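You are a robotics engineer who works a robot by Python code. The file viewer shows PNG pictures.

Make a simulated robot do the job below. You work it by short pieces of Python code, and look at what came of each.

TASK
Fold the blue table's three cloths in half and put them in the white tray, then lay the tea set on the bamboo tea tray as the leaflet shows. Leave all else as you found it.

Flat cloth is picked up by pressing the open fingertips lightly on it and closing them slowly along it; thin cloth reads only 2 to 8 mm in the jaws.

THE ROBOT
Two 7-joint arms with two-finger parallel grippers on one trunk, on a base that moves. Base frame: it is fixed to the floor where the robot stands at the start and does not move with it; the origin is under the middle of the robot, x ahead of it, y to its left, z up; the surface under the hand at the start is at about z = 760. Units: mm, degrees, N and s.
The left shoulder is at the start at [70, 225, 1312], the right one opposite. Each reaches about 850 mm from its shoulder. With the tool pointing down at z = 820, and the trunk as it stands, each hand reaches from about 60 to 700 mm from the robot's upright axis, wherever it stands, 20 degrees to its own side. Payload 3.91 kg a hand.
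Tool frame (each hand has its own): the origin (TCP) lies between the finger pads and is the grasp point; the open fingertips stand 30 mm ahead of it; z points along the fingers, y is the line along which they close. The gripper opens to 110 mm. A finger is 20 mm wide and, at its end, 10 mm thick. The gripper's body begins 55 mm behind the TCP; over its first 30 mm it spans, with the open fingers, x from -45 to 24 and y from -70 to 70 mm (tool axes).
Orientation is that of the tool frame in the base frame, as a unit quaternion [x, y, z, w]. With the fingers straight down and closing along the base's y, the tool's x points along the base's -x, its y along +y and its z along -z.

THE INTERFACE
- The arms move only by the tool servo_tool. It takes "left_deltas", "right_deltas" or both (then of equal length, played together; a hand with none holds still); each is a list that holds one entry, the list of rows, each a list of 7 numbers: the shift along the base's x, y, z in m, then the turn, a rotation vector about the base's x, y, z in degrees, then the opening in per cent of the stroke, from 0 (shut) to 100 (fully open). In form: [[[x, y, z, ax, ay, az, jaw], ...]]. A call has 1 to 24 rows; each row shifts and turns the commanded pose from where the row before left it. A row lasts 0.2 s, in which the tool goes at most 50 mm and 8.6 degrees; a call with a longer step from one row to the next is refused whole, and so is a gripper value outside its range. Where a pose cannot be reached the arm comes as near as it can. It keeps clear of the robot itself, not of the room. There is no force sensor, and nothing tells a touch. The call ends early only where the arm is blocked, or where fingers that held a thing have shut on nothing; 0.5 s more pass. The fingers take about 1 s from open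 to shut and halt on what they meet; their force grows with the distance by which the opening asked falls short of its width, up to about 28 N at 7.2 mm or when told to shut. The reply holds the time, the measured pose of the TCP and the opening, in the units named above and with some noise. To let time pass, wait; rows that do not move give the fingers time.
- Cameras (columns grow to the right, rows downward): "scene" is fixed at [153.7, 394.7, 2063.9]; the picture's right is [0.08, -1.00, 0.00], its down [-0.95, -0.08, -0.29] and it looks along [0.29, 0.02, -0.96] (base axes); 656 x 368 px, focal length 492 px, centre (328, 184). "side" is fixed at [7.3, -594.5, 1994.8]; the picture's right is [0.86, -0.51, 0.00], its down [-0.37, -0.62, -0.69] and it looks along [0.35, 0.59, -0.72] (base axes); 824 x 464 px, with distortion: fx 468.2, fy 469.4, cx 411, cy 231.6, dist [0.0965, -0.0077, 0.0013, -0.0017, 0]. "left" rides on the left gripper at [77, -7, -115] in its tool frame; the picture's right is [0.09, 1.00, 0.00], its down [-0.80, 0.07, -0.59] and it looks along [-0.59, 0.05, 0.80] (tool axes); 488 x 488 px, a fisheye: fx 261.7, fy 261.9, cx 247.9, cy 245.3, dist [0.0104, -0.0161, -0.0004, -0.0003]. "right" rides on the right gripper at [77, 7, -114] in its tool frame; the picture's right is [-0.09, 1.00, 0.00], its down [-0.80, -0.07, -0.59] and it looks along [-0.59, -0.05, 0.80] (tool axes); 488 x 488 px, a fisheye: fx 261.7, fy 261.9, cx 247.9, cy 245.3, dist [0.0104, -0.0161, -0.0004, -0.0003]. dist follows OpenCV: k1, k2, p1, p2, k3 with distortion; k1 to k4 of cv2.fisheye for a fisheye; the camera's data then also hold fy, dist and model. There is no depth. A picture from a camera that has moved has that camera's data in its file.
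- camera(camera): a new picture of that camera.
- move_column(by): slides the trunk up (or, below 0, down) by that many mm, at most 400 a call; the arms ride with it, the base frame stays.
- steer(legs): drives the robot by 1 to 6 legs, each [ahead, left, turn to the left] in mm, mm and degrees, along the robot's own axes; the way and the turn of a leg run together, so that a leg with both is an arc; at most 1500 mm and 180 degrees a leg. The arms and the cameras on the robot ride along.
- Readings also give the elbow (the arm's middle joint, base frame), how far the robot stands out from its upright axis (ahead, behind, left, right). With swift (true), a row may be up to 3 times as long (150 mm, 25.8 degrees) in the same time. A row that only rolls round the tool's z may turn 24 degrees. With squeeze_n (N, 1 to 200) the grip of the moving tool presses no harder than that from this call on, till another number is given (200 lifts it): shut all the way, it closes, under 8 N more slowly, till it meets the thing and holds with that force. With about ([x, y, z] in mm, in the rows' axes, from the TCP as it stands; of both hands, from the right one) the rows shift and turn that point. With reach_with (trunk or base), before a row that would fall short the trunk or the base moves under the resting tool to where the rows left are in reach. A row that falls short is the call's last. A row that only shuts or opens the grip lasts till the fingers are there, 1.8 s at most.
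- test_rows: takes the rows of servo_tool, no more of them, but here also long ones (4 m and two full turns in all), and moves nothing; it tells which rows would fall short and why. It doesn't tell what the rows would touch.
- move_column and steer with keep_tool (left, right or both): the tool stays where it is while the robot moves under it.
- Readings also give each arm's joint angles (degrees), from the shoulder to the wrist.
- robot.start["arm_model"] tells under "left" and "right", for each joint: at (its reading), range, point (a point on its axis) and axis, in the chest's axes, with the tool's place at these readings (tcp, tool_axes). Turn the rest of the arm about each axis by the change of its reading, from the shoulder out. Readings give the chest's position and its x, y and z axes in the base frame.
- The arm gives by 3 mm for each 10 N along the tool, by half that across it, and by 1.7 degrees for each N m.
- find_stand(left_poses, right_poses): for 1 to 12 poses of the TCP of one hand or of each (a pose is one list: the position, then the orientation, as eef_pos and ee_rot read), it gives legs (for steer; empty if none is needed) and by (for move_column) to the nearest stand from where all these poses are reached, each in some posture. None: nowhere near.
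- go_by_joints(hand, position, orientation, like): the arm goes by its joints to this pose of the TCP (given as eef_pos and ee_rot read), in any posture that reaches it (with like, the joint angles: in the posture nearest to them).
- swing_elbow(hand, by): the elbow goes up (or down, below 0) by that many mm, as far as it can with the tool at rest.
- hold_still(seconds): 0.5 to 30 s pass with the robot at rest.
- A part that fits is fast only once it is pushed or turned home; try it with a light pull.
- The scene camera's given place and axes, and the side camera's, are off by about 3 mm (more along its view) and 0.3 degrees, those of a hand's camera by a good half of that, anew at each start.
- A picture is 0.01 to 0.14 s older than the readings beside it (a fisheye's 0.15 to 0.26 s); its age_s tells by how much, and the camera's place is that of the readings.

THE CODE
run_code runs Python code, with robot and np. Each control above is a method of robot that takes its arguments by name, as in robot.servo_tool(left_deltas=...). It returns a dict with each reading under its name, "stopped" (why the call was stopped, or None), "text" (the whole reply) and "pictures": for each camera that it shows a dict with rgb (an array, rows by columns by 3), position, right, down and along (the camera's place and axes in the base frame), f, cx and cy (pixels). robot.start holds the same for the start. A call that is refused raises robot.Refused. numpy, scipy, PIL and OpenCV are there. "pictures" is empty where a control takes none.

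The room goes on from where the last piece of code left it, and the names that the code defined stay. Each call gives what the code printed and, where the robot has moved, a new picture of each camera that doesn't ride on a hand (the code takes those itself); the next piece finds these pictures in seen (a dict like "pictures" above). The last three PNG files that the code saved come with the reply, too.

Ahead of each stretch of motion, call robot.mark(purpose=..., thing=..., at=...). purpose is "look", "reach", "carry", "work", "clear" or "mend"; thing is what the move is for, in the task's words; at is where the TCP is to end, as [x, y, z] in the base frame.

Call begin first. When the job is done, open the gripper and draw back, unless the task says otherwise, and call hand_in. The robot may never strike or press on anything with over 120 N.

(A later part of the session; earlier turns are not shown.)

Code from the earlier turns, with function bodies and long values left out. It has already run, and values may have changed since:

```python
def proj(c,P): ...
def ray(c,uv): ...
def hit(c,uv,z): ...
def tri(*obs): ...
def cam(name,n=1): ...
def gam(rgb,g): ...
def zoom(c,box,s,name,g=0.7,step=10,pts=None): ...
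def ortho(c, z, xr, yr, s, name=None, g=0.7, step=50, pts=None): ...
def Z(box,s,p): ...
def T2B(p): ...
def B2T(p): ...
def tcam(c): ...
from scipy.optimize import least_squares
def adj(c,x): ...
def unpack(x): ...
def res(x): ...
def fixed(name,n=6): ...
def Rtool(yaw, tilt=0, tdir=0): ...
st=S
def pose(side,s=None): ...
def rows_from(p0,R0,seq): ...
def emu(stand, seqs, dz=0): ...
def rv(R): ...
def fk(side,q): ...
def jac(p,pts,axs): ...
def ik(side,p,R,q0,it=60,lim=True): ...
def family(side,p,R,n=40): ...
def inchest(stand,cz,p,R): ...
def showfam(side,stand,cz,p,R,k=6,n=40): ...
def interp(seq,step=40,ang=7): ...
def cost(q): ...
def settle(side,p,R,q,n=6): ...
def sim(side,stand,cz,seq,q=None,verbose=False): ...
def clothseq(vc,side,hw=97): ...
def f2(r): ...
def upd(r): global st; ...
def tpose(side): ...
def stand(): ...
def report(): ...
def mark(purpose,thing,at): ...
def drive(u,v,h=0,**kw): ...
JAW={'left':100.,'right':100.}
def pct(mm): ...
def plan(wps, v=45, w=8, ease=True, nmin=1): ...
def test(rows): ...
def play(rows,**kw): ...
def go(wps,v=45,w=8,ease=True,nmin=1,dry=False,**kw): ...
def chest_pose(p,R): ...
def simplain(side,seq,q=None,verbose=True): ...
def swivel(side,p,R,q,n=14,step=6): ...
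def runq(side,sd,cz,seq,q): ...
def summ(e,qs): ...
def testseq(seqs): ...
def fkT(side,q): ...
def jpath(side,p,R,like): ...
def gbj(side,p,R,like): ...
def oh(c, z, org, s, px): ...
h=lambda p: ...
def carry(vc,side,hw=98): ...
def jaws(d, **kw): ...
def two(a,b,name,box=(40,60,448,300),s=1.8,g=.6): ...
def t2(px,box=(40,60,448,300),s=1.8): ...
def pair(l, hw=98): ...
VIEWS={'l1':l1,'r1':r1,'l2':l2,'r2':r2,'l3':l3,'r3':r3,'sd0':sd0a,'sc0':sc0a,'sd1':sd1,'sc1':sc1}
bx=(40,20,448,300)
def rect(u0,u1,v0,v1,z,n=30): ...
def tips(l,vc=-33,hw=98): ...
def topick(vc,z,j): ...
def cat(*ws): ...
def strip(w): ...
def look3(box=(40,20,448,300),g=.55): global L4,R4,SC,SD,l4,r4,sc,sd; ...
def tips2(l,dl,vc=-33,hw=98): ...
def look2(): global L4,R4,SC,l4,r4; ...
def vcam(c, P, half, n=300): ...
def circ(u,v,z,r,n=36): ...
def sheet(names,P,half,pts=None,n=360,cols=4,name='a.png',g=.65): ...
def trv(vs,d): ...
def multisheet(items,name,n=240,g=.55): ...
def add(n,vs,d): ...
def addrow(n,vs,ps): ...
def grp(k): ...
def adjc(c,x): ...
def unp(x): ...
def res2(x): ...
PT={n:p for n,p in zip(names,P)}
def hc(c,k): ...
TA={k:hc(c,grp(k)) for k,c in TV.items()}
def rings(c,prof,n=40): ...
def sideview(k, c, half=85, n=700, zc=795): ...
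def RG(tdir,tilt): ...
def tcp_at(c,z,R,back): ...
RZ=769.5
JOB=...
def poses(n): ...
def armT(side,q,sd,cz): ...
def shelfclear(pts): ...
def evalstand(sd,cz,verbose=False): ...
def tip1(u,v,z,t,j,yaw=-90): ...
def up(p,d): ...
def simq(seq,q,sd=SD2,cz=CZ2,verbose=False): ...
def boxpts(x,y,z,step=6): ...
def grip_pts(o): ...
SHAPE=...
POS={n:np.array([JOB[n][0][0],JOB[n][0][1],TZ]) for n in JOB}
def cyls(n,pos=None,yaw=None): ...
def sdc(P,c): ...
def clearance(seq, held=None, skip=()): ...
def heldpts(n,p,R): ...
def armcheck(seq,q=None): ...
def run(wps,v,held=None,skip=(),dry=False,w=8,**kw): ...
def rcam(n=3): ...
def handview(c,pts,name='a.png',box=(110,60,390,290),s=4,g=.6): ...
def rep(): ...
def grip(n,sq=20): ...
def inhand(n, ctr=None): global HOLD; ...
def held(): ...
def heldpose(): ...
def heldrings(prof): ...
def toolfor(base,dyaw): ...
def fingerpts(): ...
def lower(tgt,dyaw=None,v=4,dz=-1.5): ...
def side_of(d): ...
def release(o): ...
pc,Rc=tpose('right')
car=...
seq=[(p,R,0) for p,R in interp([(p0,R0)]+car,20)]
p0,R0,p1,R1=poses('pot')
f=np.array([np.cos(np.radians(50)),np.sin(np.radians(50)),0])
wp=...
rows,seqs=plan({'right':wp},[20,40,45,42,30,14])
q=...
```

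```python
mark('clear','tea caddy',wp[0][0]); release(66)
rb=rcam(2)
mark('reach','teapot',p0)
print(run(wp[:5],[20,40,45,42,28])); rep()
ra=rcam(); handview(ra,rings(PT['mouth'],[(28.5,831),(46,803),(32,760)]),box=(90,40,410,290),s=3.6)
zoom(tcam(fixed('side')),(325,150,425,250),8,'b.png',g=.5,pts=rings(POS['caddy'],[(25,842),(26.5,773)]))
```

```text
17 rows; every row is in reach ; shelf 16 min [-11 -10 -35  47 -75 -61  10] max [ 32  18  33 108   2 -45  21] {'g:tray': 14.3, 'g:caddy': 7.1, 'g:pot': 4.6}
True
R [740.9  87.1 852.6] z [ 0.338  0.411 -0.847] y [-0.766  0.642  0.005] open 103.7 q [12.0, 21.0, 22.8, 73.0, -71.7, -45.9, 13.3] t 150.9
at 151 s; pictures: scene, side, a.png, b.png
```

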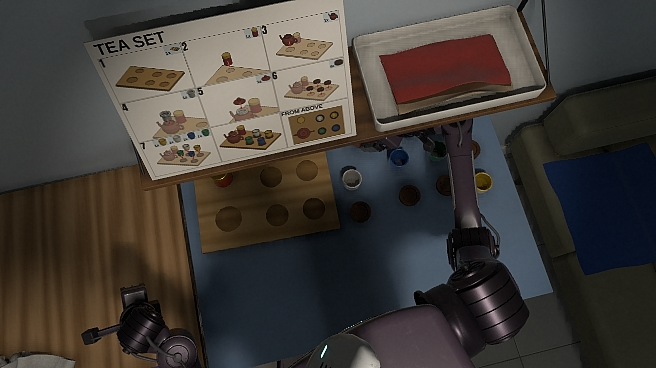

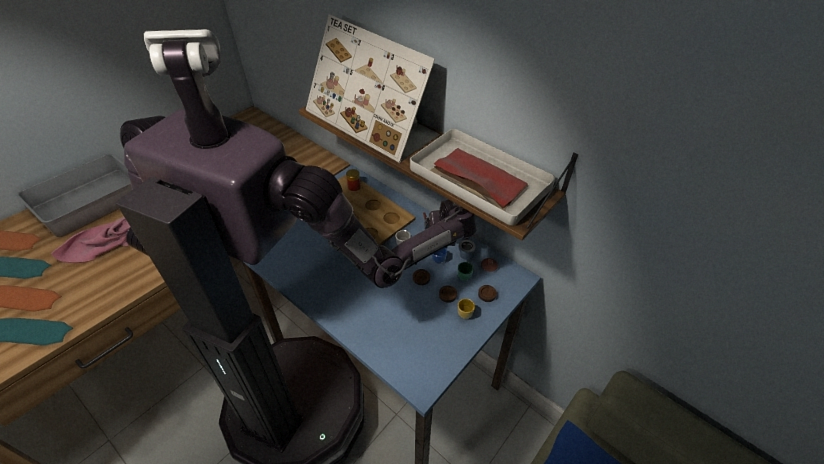

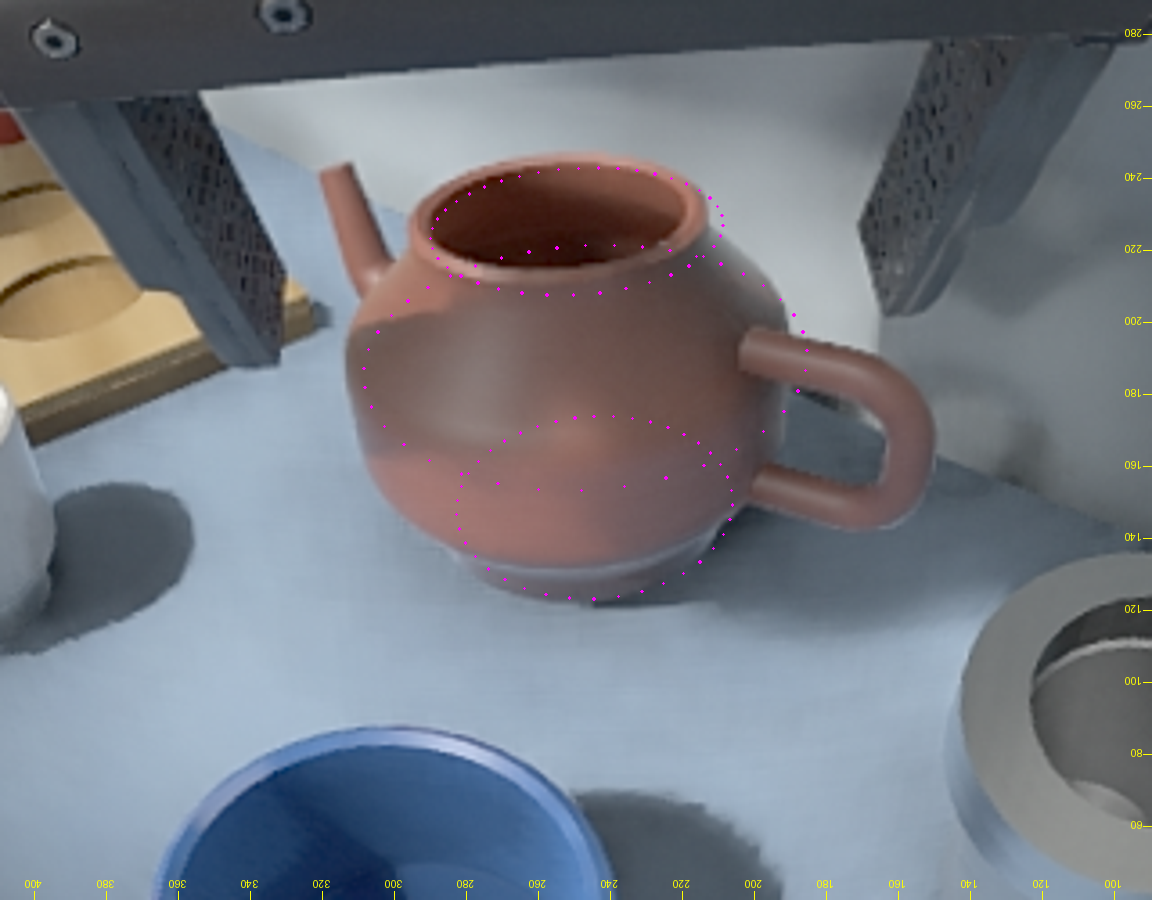

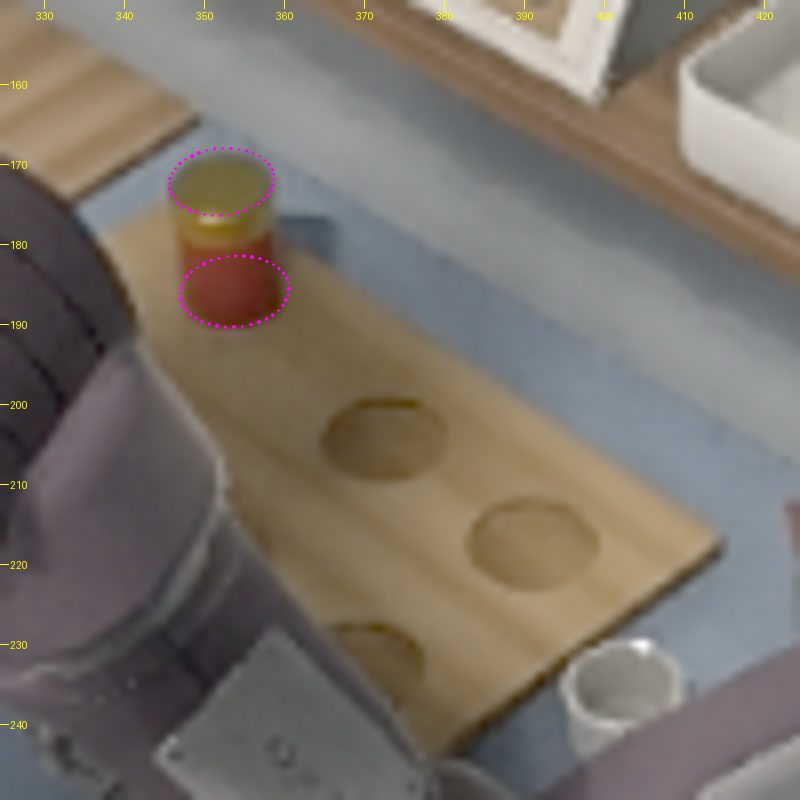

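```python
def modelpts(keys):
    out=[]
    for k in keys:
        p=POS[k]
        prof={'pot':[(28.5,72),(46,43),(32,0)],'inf':[(28.5,47),(19,47),(21,0)],'lid':[(8,28),(28.5,8)],'caddy':[(25,73),(25,0)]}.get(k,[(28,12),(19.5,12)] if k[0]=='s' else [(26,46),(16,0)])
        out+=[circ(p[0],p[1],p[2]+z,r,44) for r,z in prof]
    return np.vstack(out)
ra=rcam(4); handview(ra,np.vstack([modelpts(['pot','blue','inf','white']),rings(PT['BR'],[(30,773)]),[PT['spout'],PT['handle']]]),box=(30,0,488,290),s=3)
```

```text
at 151 s; pictures: a.png
```

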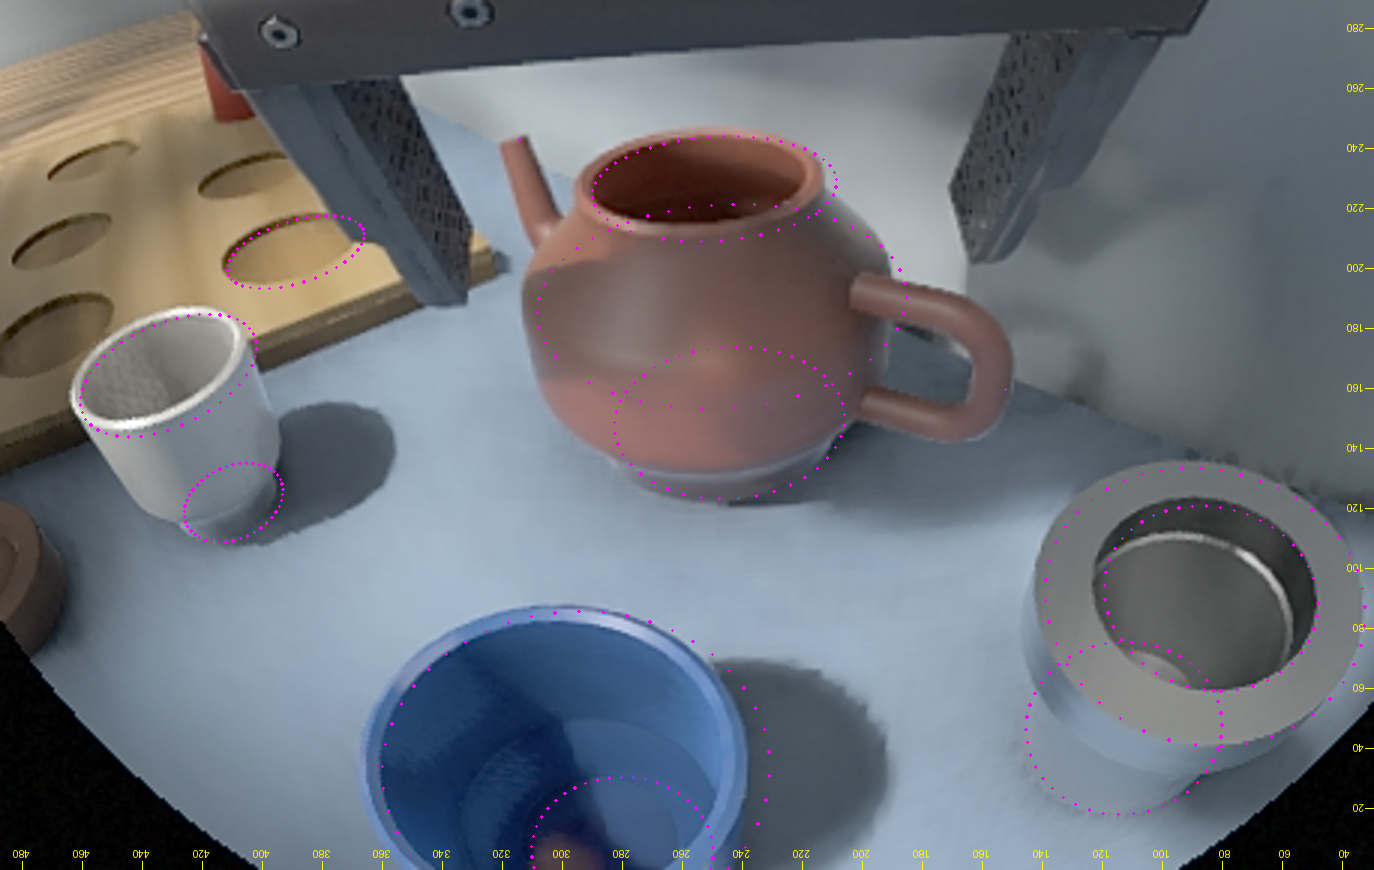

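```python
def unrot(px,box,s): return np.array([box[0]+((box[2]-box[0])*s-px[0])/s-.5,box[1]+((box[3]-box[1])*s-px[1])/s-.5])
def circdist(c,ctr,z,r,uvs):
    e=proj(c,circ(ctr[0],ctr[1],z,r,720)); m=e.mean(0); out=[]
    for uv in uvs:
        d=np.linalg.norm(e-uv,axis=1); i=d.argmin(); t=e[(i+1)%720]-e[i-1]; t/=np.linalg.norm(t); nrm=np.array([t[1],-t[0]])
        out.append((uv-e[i])@nrm)
    return np.array(out)
def fitpose(c,items,box,s,rot=.2,verbose=True):
    its=[(np.array(ctr[:2]),z,r,[unrot(p,box,s) for p in pts]) for ctr,z,r,pts in items]
    def rs(x):
        cc=adj(c,x[:6]); r=[x[:3]/3,x[3:6]/rot,x[6:]/.7]
        for i,(ctr,z,rr,uvs) in enumerate(its):
            d=x[6+4*i:10+4*i]; r.append(circdist(cc,ctr+d[:2],z+d[2],rr+d[3]*.6,uvs)/.5)
        return np.concatenate(r)
    so=least_squares(rs,np.zeros(6+4*len(its)),diff_step=None,x_scale=1.,max_nfev=25); x=so.x
    if verbose: print('cam shift',x[:6].round(2),'cost',round(so.cost,1)); print(x[6:].reshape(-1,4).round(1))
    return x
bx2=(30,0,488,290)
x=fitpose(ra,[(PT['blue'],806,26,[(362,760),(747,770),(565,604),(440,642),(700,652)]),(PT['white'],806,26,[(71,398),(252,345),(195,307),(125,429)]),
 (PT['inf'],807,28.5,[(1035,590),(1183,460),(1210,745),(1360,615)]),(PT['inf'],807,19.3,[(1093,575),(1195,497),(1318,600),(1220,690)]),
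 (PT['mouth'],831.5,28.5,[(573,195),(824,178),(700,127),(700,235)]),(PT['mouth'],760,32,[(720,501)]),(PT['BR'],773,30,[(223,268),(290,214),(265,287)])],bx2,3)
```

```text
cam shift [ 2.04 -1.6  -1.91  0.02  0.15  0.01] cost 17.5
[[ 0.1  0.2 -0.  -0.3]
 [ 0.6 -0.1  0.1  0.9]
 [ 0.2  0.2  0.1 -0.1]
 [ 0.2 -0.1  0.3  0.3]
 [-0.9  0.7  0.6  1.1]
 [-0.6 -0.6 -0.8  0.5]
 [ 0.3 -0.2 -0.2  0.3]]
at 151 s; pictures: none, as the robot has not moved
```

```python
dpot=np.array([-2.9,2.3,1.9])
POS['pot']=POS['pot']+dpot
print(run([(p0+dpot+[0,0,-1],R0,105)],14)); rep()
ra=rcam(3); handview(ra,modelpts(['pot']),box=(90,40,410,290),s=3.6)
```

```text
5 rows; every row is in reach ; shelf 24 min [ 12  19  17  65 -71 -46   5] max [ 15  21  22  73 -60 -44  13] {'g:wall': 12.0, 'g:pot': 5.0}
True
R [758.9 112.6 817.4] z [ 0.34   0.402 -0.85 ] y [-0.767  0.642 -0.003] open 103.7 q [14.5, 19.7, 16.8, 65.6, -60.5, -44.1, 5.4] t 152.5
at 153 s; pictures: scene, side, a.png
```

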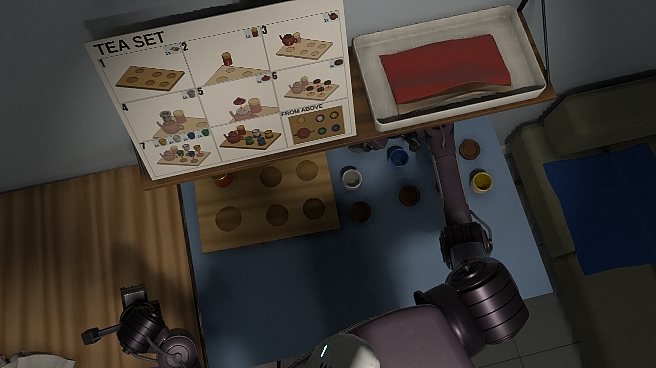

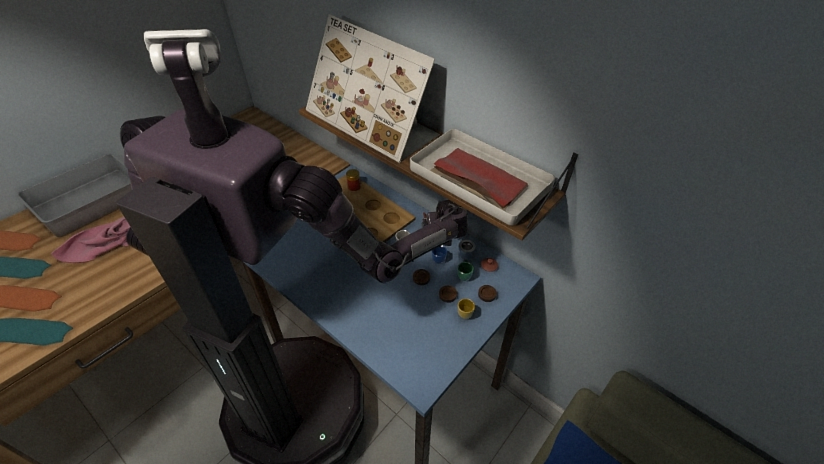

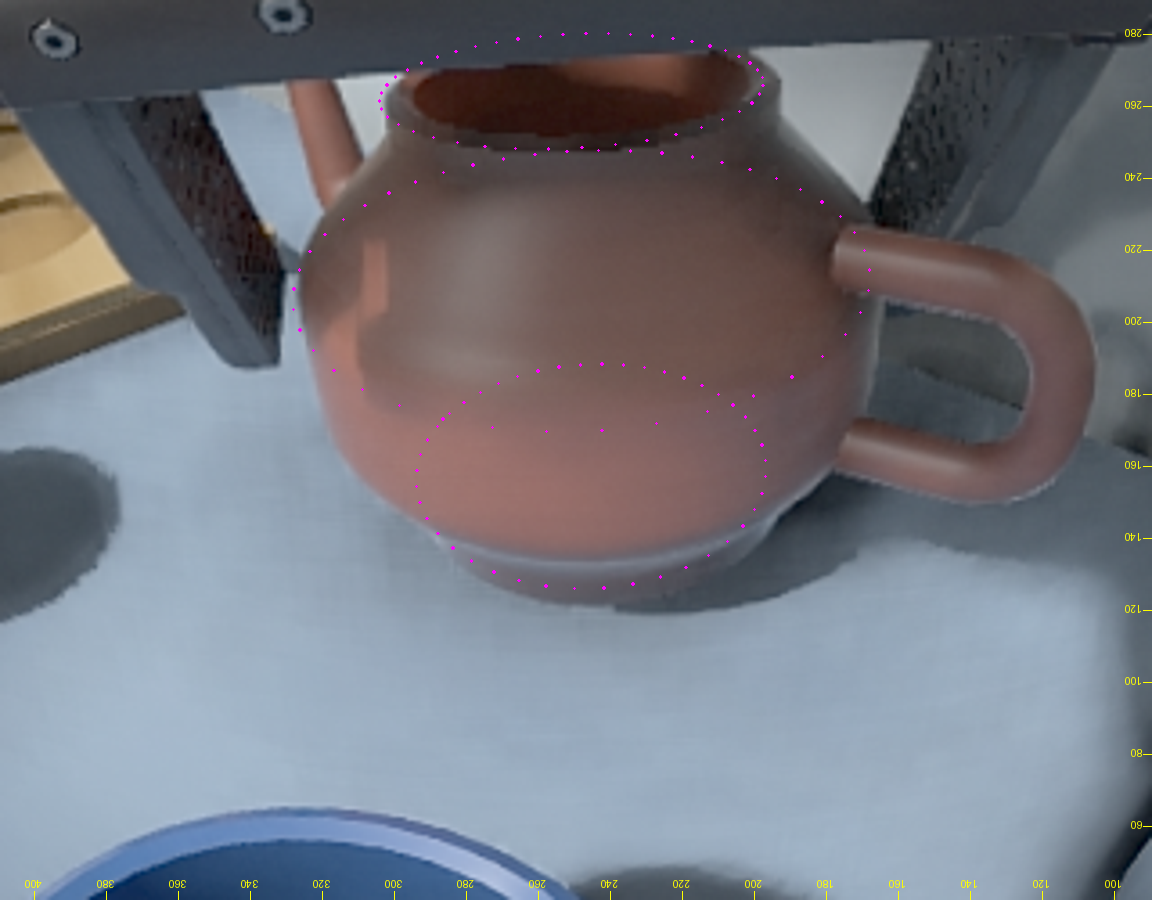

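```python
grip('pot',sq=200)
POS['pot']=POS['pot']-[0,0,1.9]+side_of((0,0))
c=inhand('pot')
ra=rcam(4); handview(ra,heldrings([(29,72),(24,72),(46,43),(32,0)]),box=(90,40,410,290),s=3.6)
```

```text
R [758.6 112.5 817.6] z [ 0.34   0.404 -0.849] y [-0.766  0.643 -0.001] open 89.9 q [14.5, 19.7, 16.8, 65.7, -60.7, -44.2, 5.6] t 153.7
in hand [22.5  0.1 53.8]
at 154 s; pictures: scene, side, a.png
```

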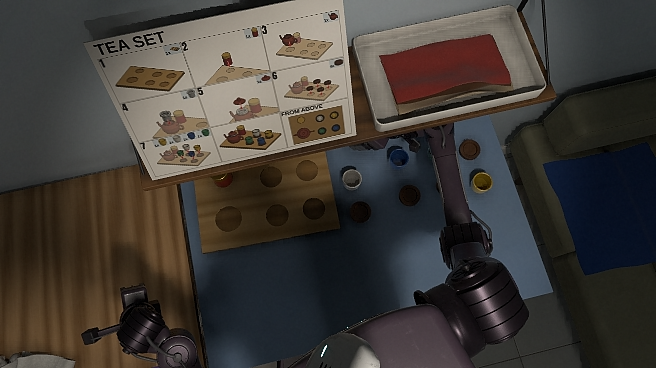

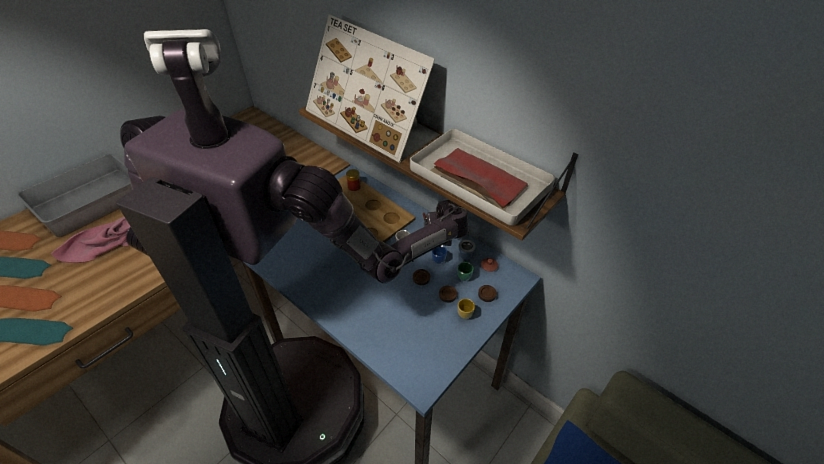

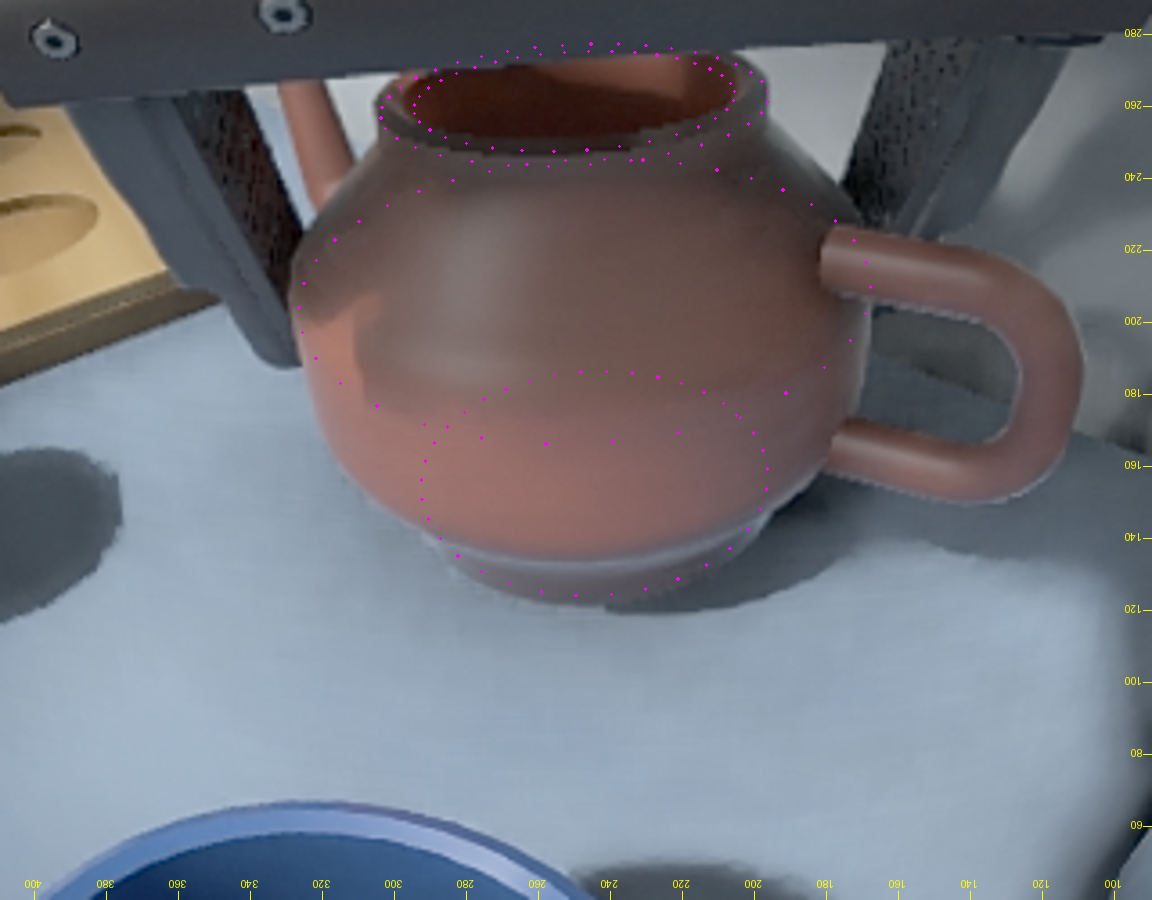

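```python
HOLD['base']=HOLD['base']+[0,.4,0]
p0,R0=tpose('right'); tgt=np.array([*PT['potR'][:2],769.2]); p1,R1=toolfor(tgt,-13)
car=[(up(p0,14),R0,0),(up(p0,30)+[-6,25,0],R0,0),((722,260,852),RG(46,32),0),((652,410,852),RG(40,32),0),(up(p1,22)+[1,-6,0],R1,0),(up(p1,11),R1,0)]
mark('carry','teapot',p1)
print(run(car,[10,20,36,38,30,10],held())); rep(); print(heldpose()[0].round(1),tgt.round(1))
ra=rcam(4); handview(ra,np.vstack([heldrings([(29.3,72),(46,43),(33.3,0)]),rings(PT['potR'],[(35,773)],60)]),box=(90,40,410,290),s=3.6)
```

```text
17 rows; every row is in reach ; shelf 31 min [  7  -3 -48  65 -65 -62   5] max [ 19  20  17  89   6 -44  23] {'g:wall': 17.0, 'h:table': 0.0, 'h:tray': 7.2}
True
R [607.5 521.4 837. ] z [ 0.424  0.318 -0.848] y [-0.602  0.799 -0.001] open 89.9 q [18.0, -1.8, -47.7, 75.2, 5.6, -60.0, 23.1] t 158.1
[614.9 527.4 779.4] [615.2 528.2 769.2]
at 158 s; pictures: scene, side, a.png
```

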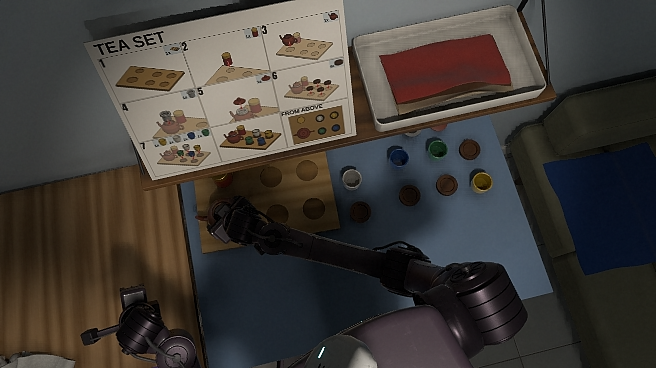

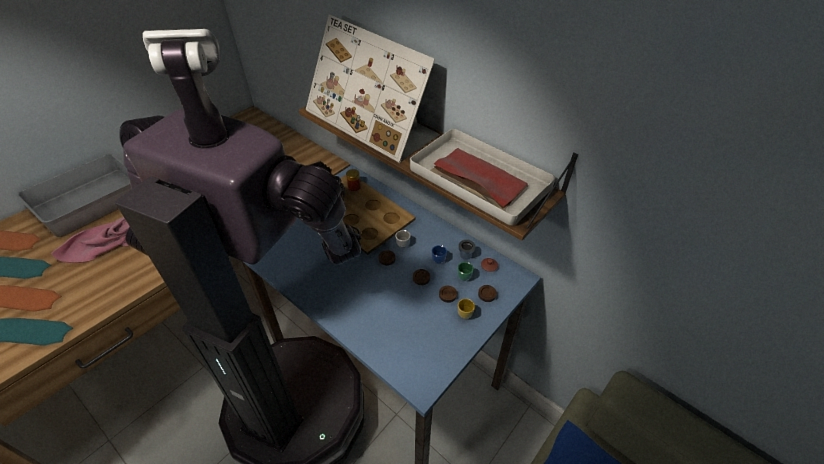

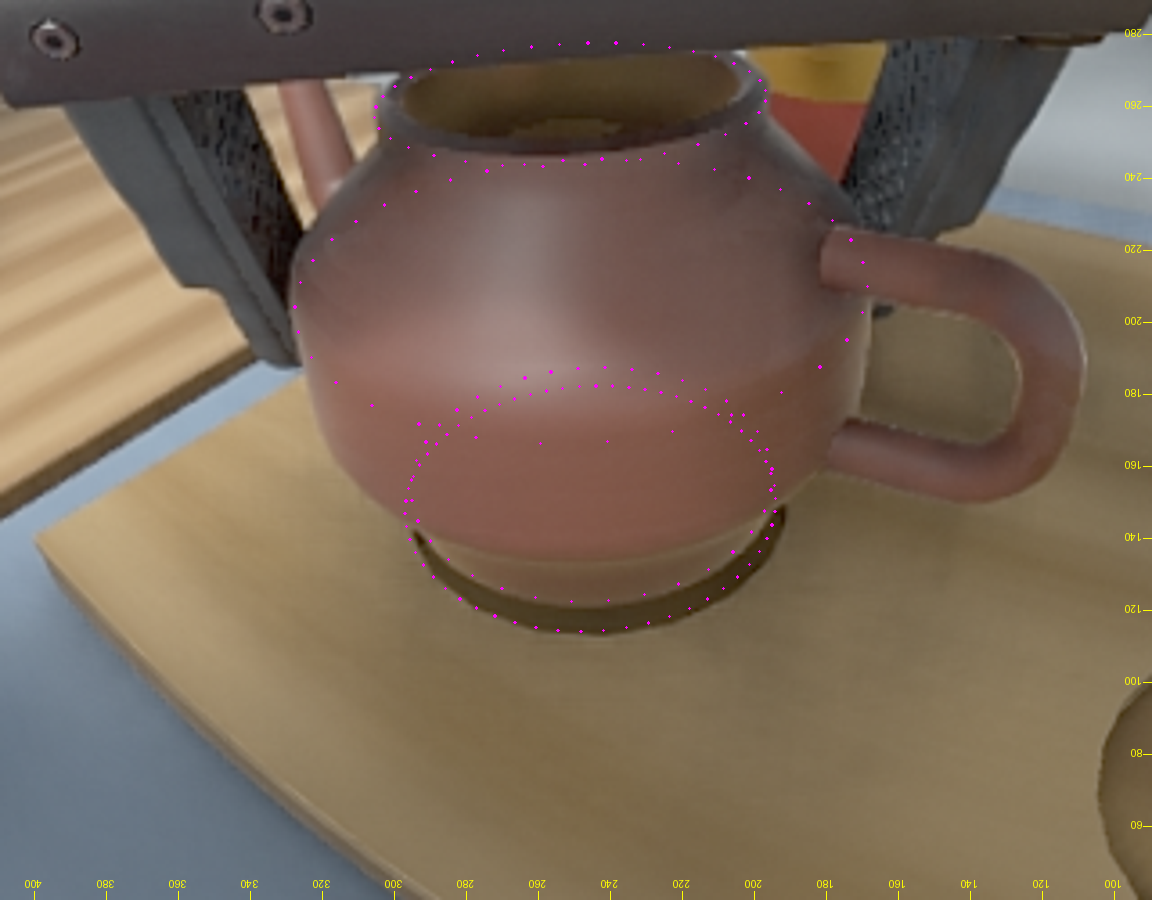

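```python
from scipy.ndimage import map_coordinates, gaussian_filter
def edgefit(c,ctr,z,r,a0=-80,a1=80,win=3.,rprior=.3,n=41,sign=0,verbose=True):
    # fit a level circle to the edges in the picture; angles count from the side facing the camera
    img=np.stack([gaussian_filter(np.log(c['rgb'][...,k].astype(float)+12),.6) for k in range(3)],-1)
    d=c['position'][:2]-np.array(ctr[:2]); A=np.arctan2(d[1],d[0])+np.radians(np.linspace(a0,a1,n) if np.isscalar(a0) else np.concatenate([np.linspace(a,b,n//len(a0)+1) for a,b in zip(a0,a1)]))
    rs=np.arange(-win,win+.01,.1); N=np.stack([np.cos(A),np.sin(A)],1); off=[];wt=[]
    for nv in N:
        P=np.c_[np.array(ctr[:2])+(r+rs)[:,None]*nv,np.full(len(rs),z)]; uv=proj(c,P)
        pr=np.stack([map_coordinates(img[...,k],[uv[:,1],uv[:,0]],order=3,prefilter=False) for k in range(3)],1); g=np.gradient(pr,axis=0)
        m=np.linalg.norm(g,axis=1) if sign==0 else sign*g.sum(1); i=m.argmax(); off.append(rs[i]); wt.append(m[i]*(0<i<len(rs)-1))
    off=np.array(off);wt=np.array(wt); wt=np.clip(wt/np.median(wt[wt>0]),0,1)
    so=least_squares(lambda x:np.r_[wt*(N@x[:2]+x[2]-off)/.3,x[2]/rprior*3],np.zeros(3),loss='soft_l1'); x=so.x
    res_=N@x[:2]+x[2]-off
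    if verbose: print('fit (ahead,right) %.1f %.1f  r %.1f  rms %.2f  used %d'%(x[:2]@side_of((1,0))[:2],x[:2]@side_of((0,1))[:2],r+x[2],np.sqrt(np.median(res_**2)),(wt>.3).sum()))
    return np.array([ctr[0]+x[0],ctr[1]+x[1],z]),r+x[2]
b,Ro=heldpose()
for rp in(.3,5):
    cr,rr=edgefit(ra,PT['potR'],773,35,-70,70,sign=1,rprior=rp); cb,rb_=edgefit(ra,b,b[2],33.5,-55,55,sign=-1,rprior=rp)
    print(cr.round(1),cb.round(1))
```

```text
fit (ahead,right) -0.8 1.6  r 35.2  rms 0.14  used 41
fit (ahead,right) -1.1 0.3  r 33.5  rms 0.08  used 41
[615.5 526.4 773. ] [614.2 526.5 779.4]
fit (ahead,right) -0.4 1.6  r 35.5  rms 0.08  used 41
fit (ahead,right) -0.6 0.3  r 34.0  rms 0.06  used 41
[615.9 526.7 773. ] [614.6 526.8 779.4]
at 158 s; pictures: none, as the robot has not moved
```

```python
def setbase(cb):
    p,R=tpose('right'); b,Ro=heldpose(); HOLD['base']=R.T@(np.array([cb[0],cb[1],b[2]])-p)
setbase(cb); tgt=np.array([cr[0],cr[1],769.2])
lower(tgt,dyaw=-13,dz=-1.8)
ra=rcam(3); handview(ra,rings(tgt,[(35.5,773)],60),box=(90,40,410,290),s=3.6)
```

```text
R [608.6 521.9 827.1] z [ 0.422  0.32  -0.848] y [-0.601  0.799  0.002] open 89.9 q [18.1, -2.3, -47.6, 73.1, 5.5, -58.2, 23.2] t 159.2
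base [615.5 527.4 769.5] aim [615.9 526.7 769.2] dz -1.8 up [ 0.001 -0.004  1.   ]
at 159 s; pictures: scene, side, a.png
```

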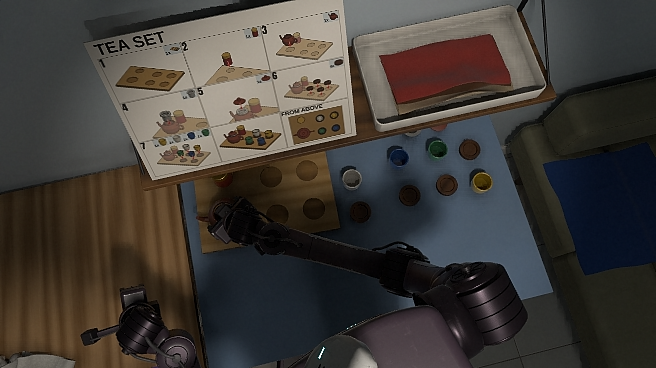

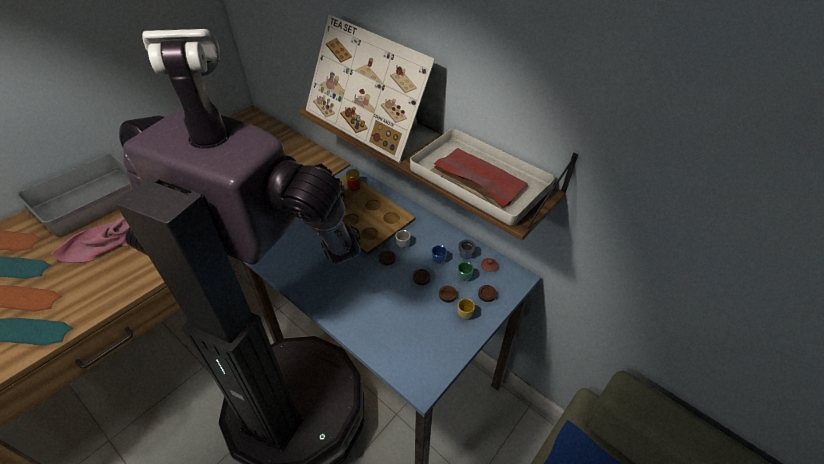

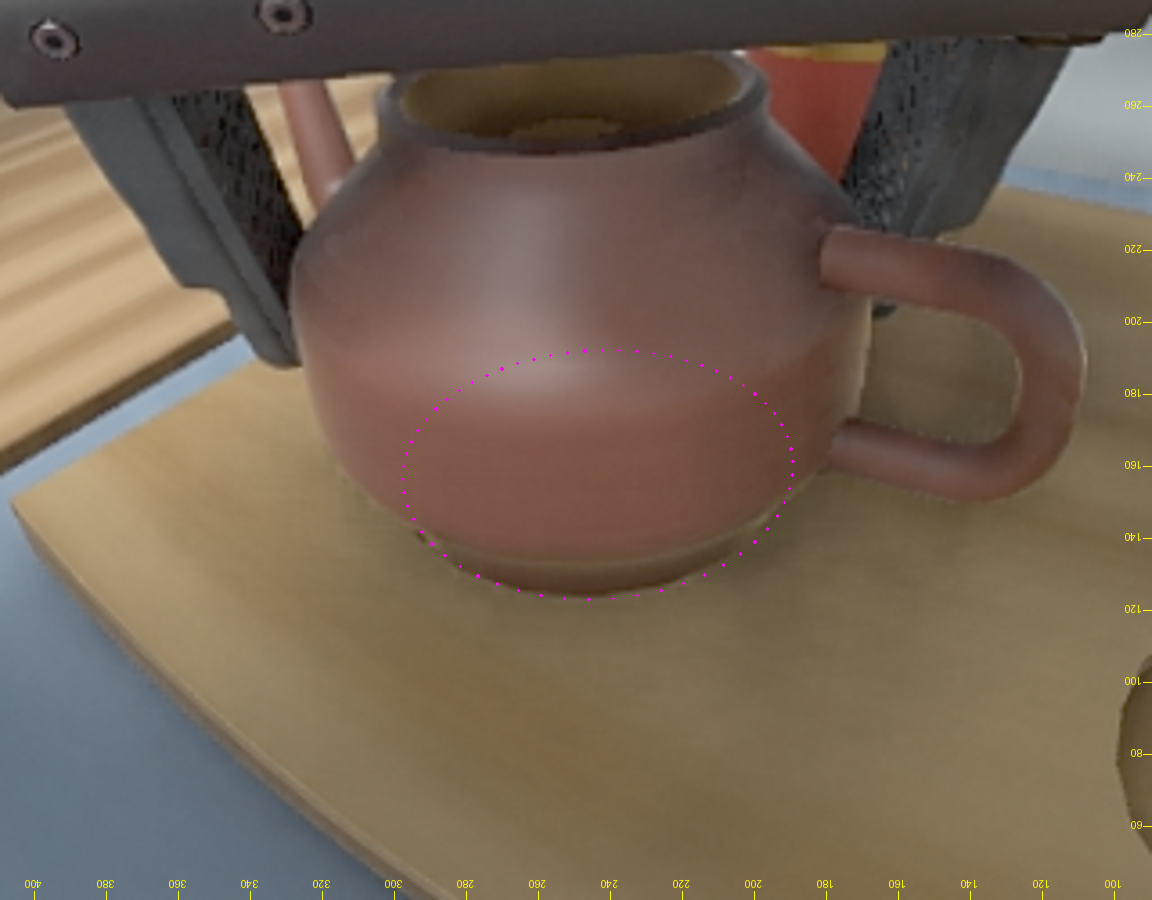

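```python
POS['pot']=np.array([615.4,527.4,769.3]); POTYAW=87.2; SHAPE['pot']=[(34,0,12),(42,12,22),(46.5,22,50),(40,50,60),(30,60,72)]
def lowcorner(c,z,tdir,tilt,behind):
    # TCP such that the fingertips' lowest edge is at height z and 'behind' mm short of the thing's axis
    R=RG(tdir,tilt); f=np.array([np.cos(np.radians(tdir)),np.sin(np.radians(tdir)),0])
    return np.array([c[0],c[1],z])-f*behind-R@np.array([10,0,30.]),R
def fwd(a): return np.array([np.cos(np.radians(a)),np.sin(np.radians(a)),0])
pc,Rc=tpose('right')
p0,R0=lowcorner(PT['inf'],798.5,-8,25,5.5)
wp=[(pc-fwd(37)*32+[0,0,38],Rc,106),(pc-fwd(37)*70+[0,0,62],RG(35,32),100),((590,300,890),RG(22,29),85),((670,60,872),RG(0,26),73),(p0-fwd(-8)*16+[0,0,26],R0,73),(p0,R0,73)]
p1,R1=lowcorner(POS['pot'],798.5+(769.3+72-798),45,25,5.5)
car=[(up(p0,14),R0),((715,30,862),RG(-3,25)),((650,220,885),RG(18,25)),((598,410,915),RG(38,25)),(up(p1,54)+[-3,-8,0],R1),(up(p1,44),R1)]
print(p0.round(1),p1.round(1))
print(testseq({'right':[(p,R) for p,R,j in wp]+car+[(p1,R1)]}))
JAW['right']=pct(106); run(wp,[18,30,45,45,35,12],dry=True); JAW['right']=0.
seq=[(p,R,0) for p,R in interp([(p0,R0)]+car,20)]
print(clearance(seq,('inf',heldpts('inf',p0,R0),57)),armcheck(seq,np.array([2,3,38,88,-15,-63,2.]))[0])
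```

```text
[736.5 -12.5 829.9] [609.  521.  873.2]
every row is in reach
22 rows; every row is in reach ; shelf 16 min [-16  -3 -54  72 -16 -73   9] max [ 19  17  30 117  13 -58  25] {'g:pot': 6.2, 'g:inf': 8.0}
{'h:table': 0.0, 'h:white': 1.8, 'h:blue': 3.2, 'h:pot': 6.0} shelf 10 min [ -8  -8 -36  83 -11 -81   3] max [ 19   4  30 109  -4 -67  13]
at 159 s; pictures: scene, side
```

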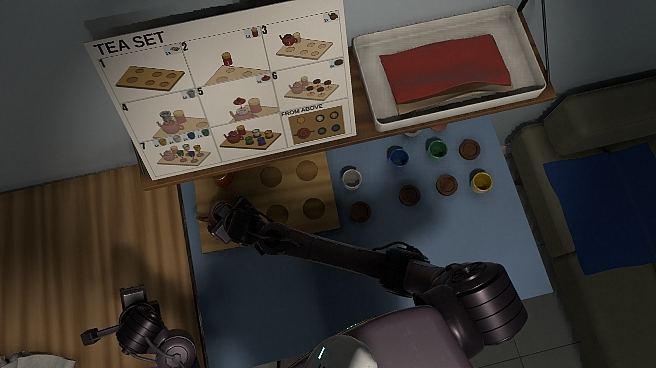

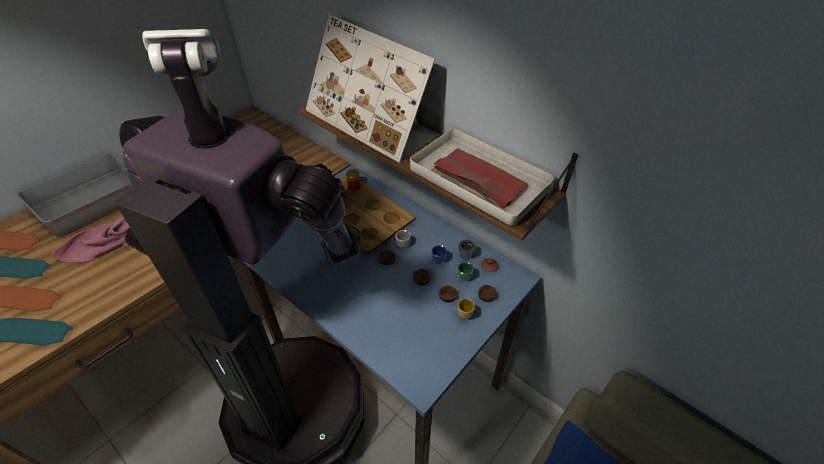

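```python
mark('clear','teapot',wp[1][0]); release(106)
mark('reach','tea strainer',p0)
print(run(wp,[18,30,45,45,35,12])); rep(); print(p0.round(1))
ra=rcam(4); handview(ra,np.vstack([rings(PT['inf'],[(28.5,807),(19.3,807),(28.5,798),(21,760)]),fingerpts()]))
zoom(tcam(fixed('scene')),(180,150,300,260),7,'b.png',g=.5,pts=modelpts(['pot']))
```

```text
22 rows; every row is in reach ; shelf 16 min [-16  -3 -54  71 -16 -73   8] max [ 19  17  30 117  13 -58  25] {'g:tray': 21.4, 'g:pot': 6.0, 'g:inf': 8.0}
True
R [736.6 -12.7 829.5] z [ 0.422 -0.062 -0.904] y [ 0.142  0.99  -0.002] open 72.0 q [4.1, 5.7, 29.0, 85.8, -12.4, -66.3, 7.8] t 166.1
[736.5 -12.5 829.9]
at 166 s; pictures: scene, side, a.png, b.png
```

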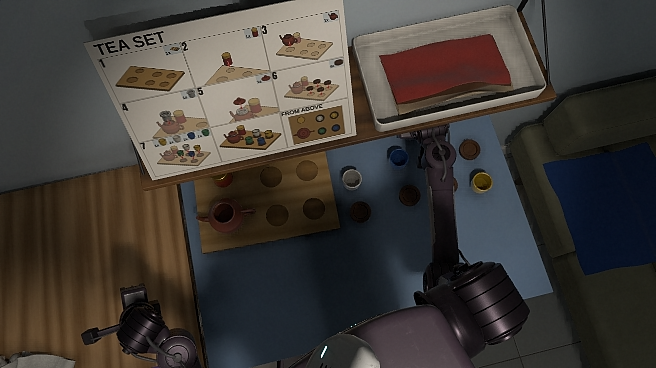

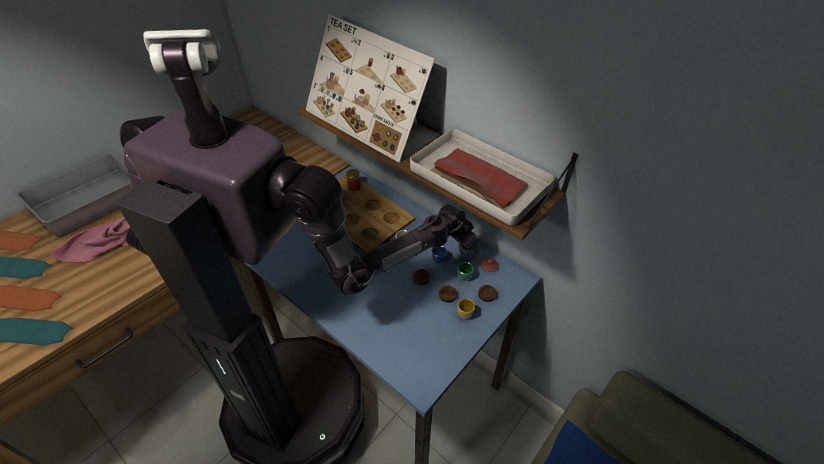

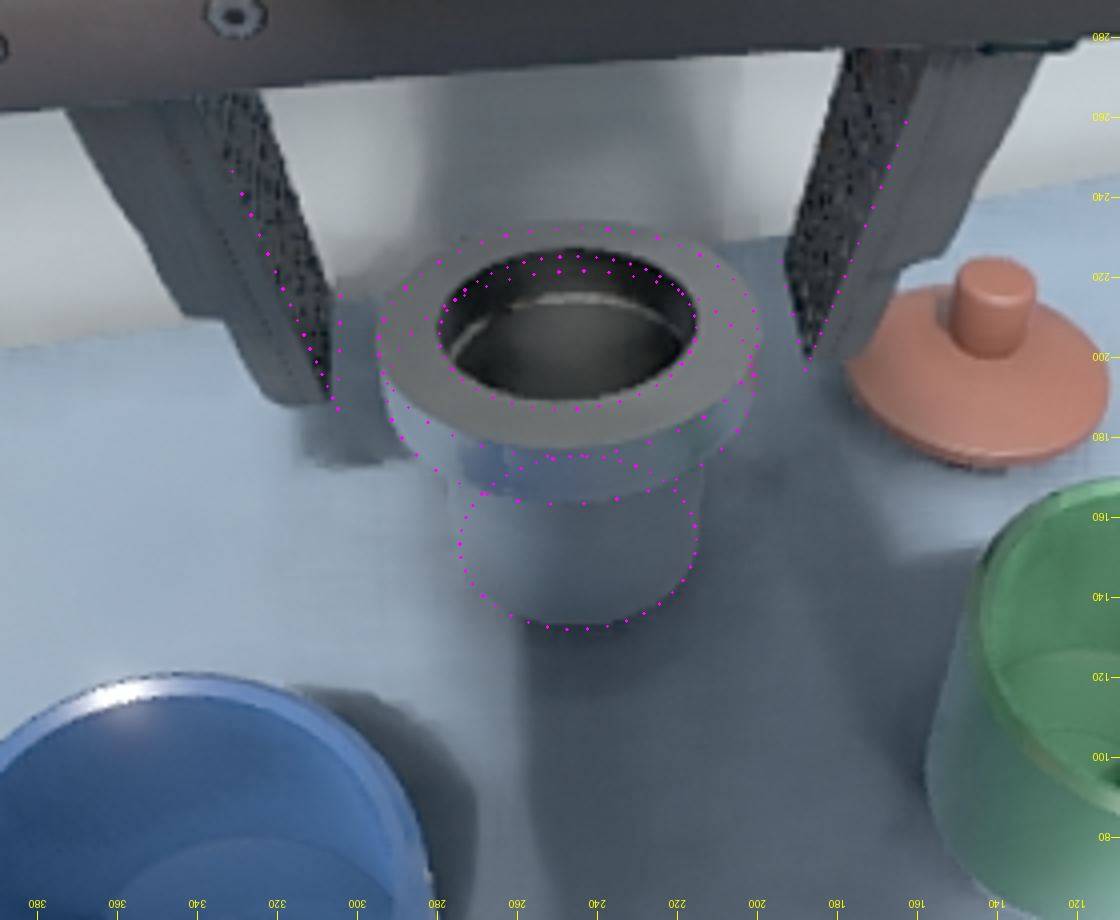

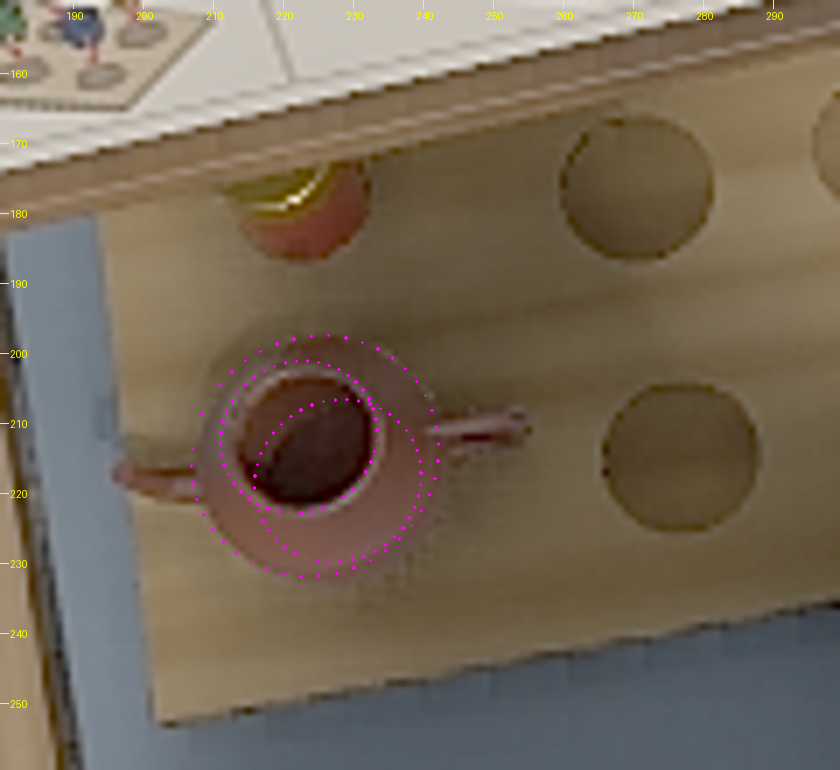

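```python
SHAPE['inf']=[(21,0,38),(28.5,38,48)]
grip('inf',sq=20); inhand('inf',POS['inf']+side_of((.4,0)))
assert 54<st['right_opening']<59
p0,R0=tpose('right'); tgt=np.array([*POS['pot'][:2],769.3+72-38]); p1,R1=toolfor(tgt,53)
car=[(up(p0,14),R0,0),((738,90,853),RG(3,25),0),((715,255,862),RG(20,25),0),((632,370,886),RG(34,25),0),((598,455,921),RG(42,25),0),(up(p1,54)+[-1,-5,0],R1,0),(up(p1,46),R1,0)]
mark('carry','tea strainer',p1)
print(run(car,[12,36,44,44,38,28,8],held())); rep(); print(heldpose()[0].round(1),tgt.round(1))
ra=rcam(4); handview(ra,np.vstack([heldrings([(28.5,48),(19.3,48),(21,0)]),rings(POS['pot'],[(29.3,841.3),(25,841.3)],60)]))
```

```text
R [736.1 -12.9 830. ] z [ 0.421 -0.062 -0.905] y [ 0.142  0.99  -0.001] open 55.9 q [4.1, 5.7, 29.0, 85.9, -12.4, -66.6, 7.9] t 167.0
in hand [20.8  0.1 67.5]
19 rows; every row is in reach ; shelf 12 min [  3  -8 -37  83 -13 -81   8] max [ 19   6  29  99  -4 -67  13] {'h:table': 0.0, 'h:tray': 16.7, 'h:pot': 8.0}
True
R [608.6 520.5 919.6] z [ 0.299  0.301 -0.906] y [-0.709  0.706  0.001] open 55.9 q [18.8, -7.1, -35.8, 84.2, -9.5, -78.3, 18.0] t 172.1
[615.5 527.5 849.6] [615.4 527.4 803.3]
at 172 s; pictures: scene, side, a.png
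```

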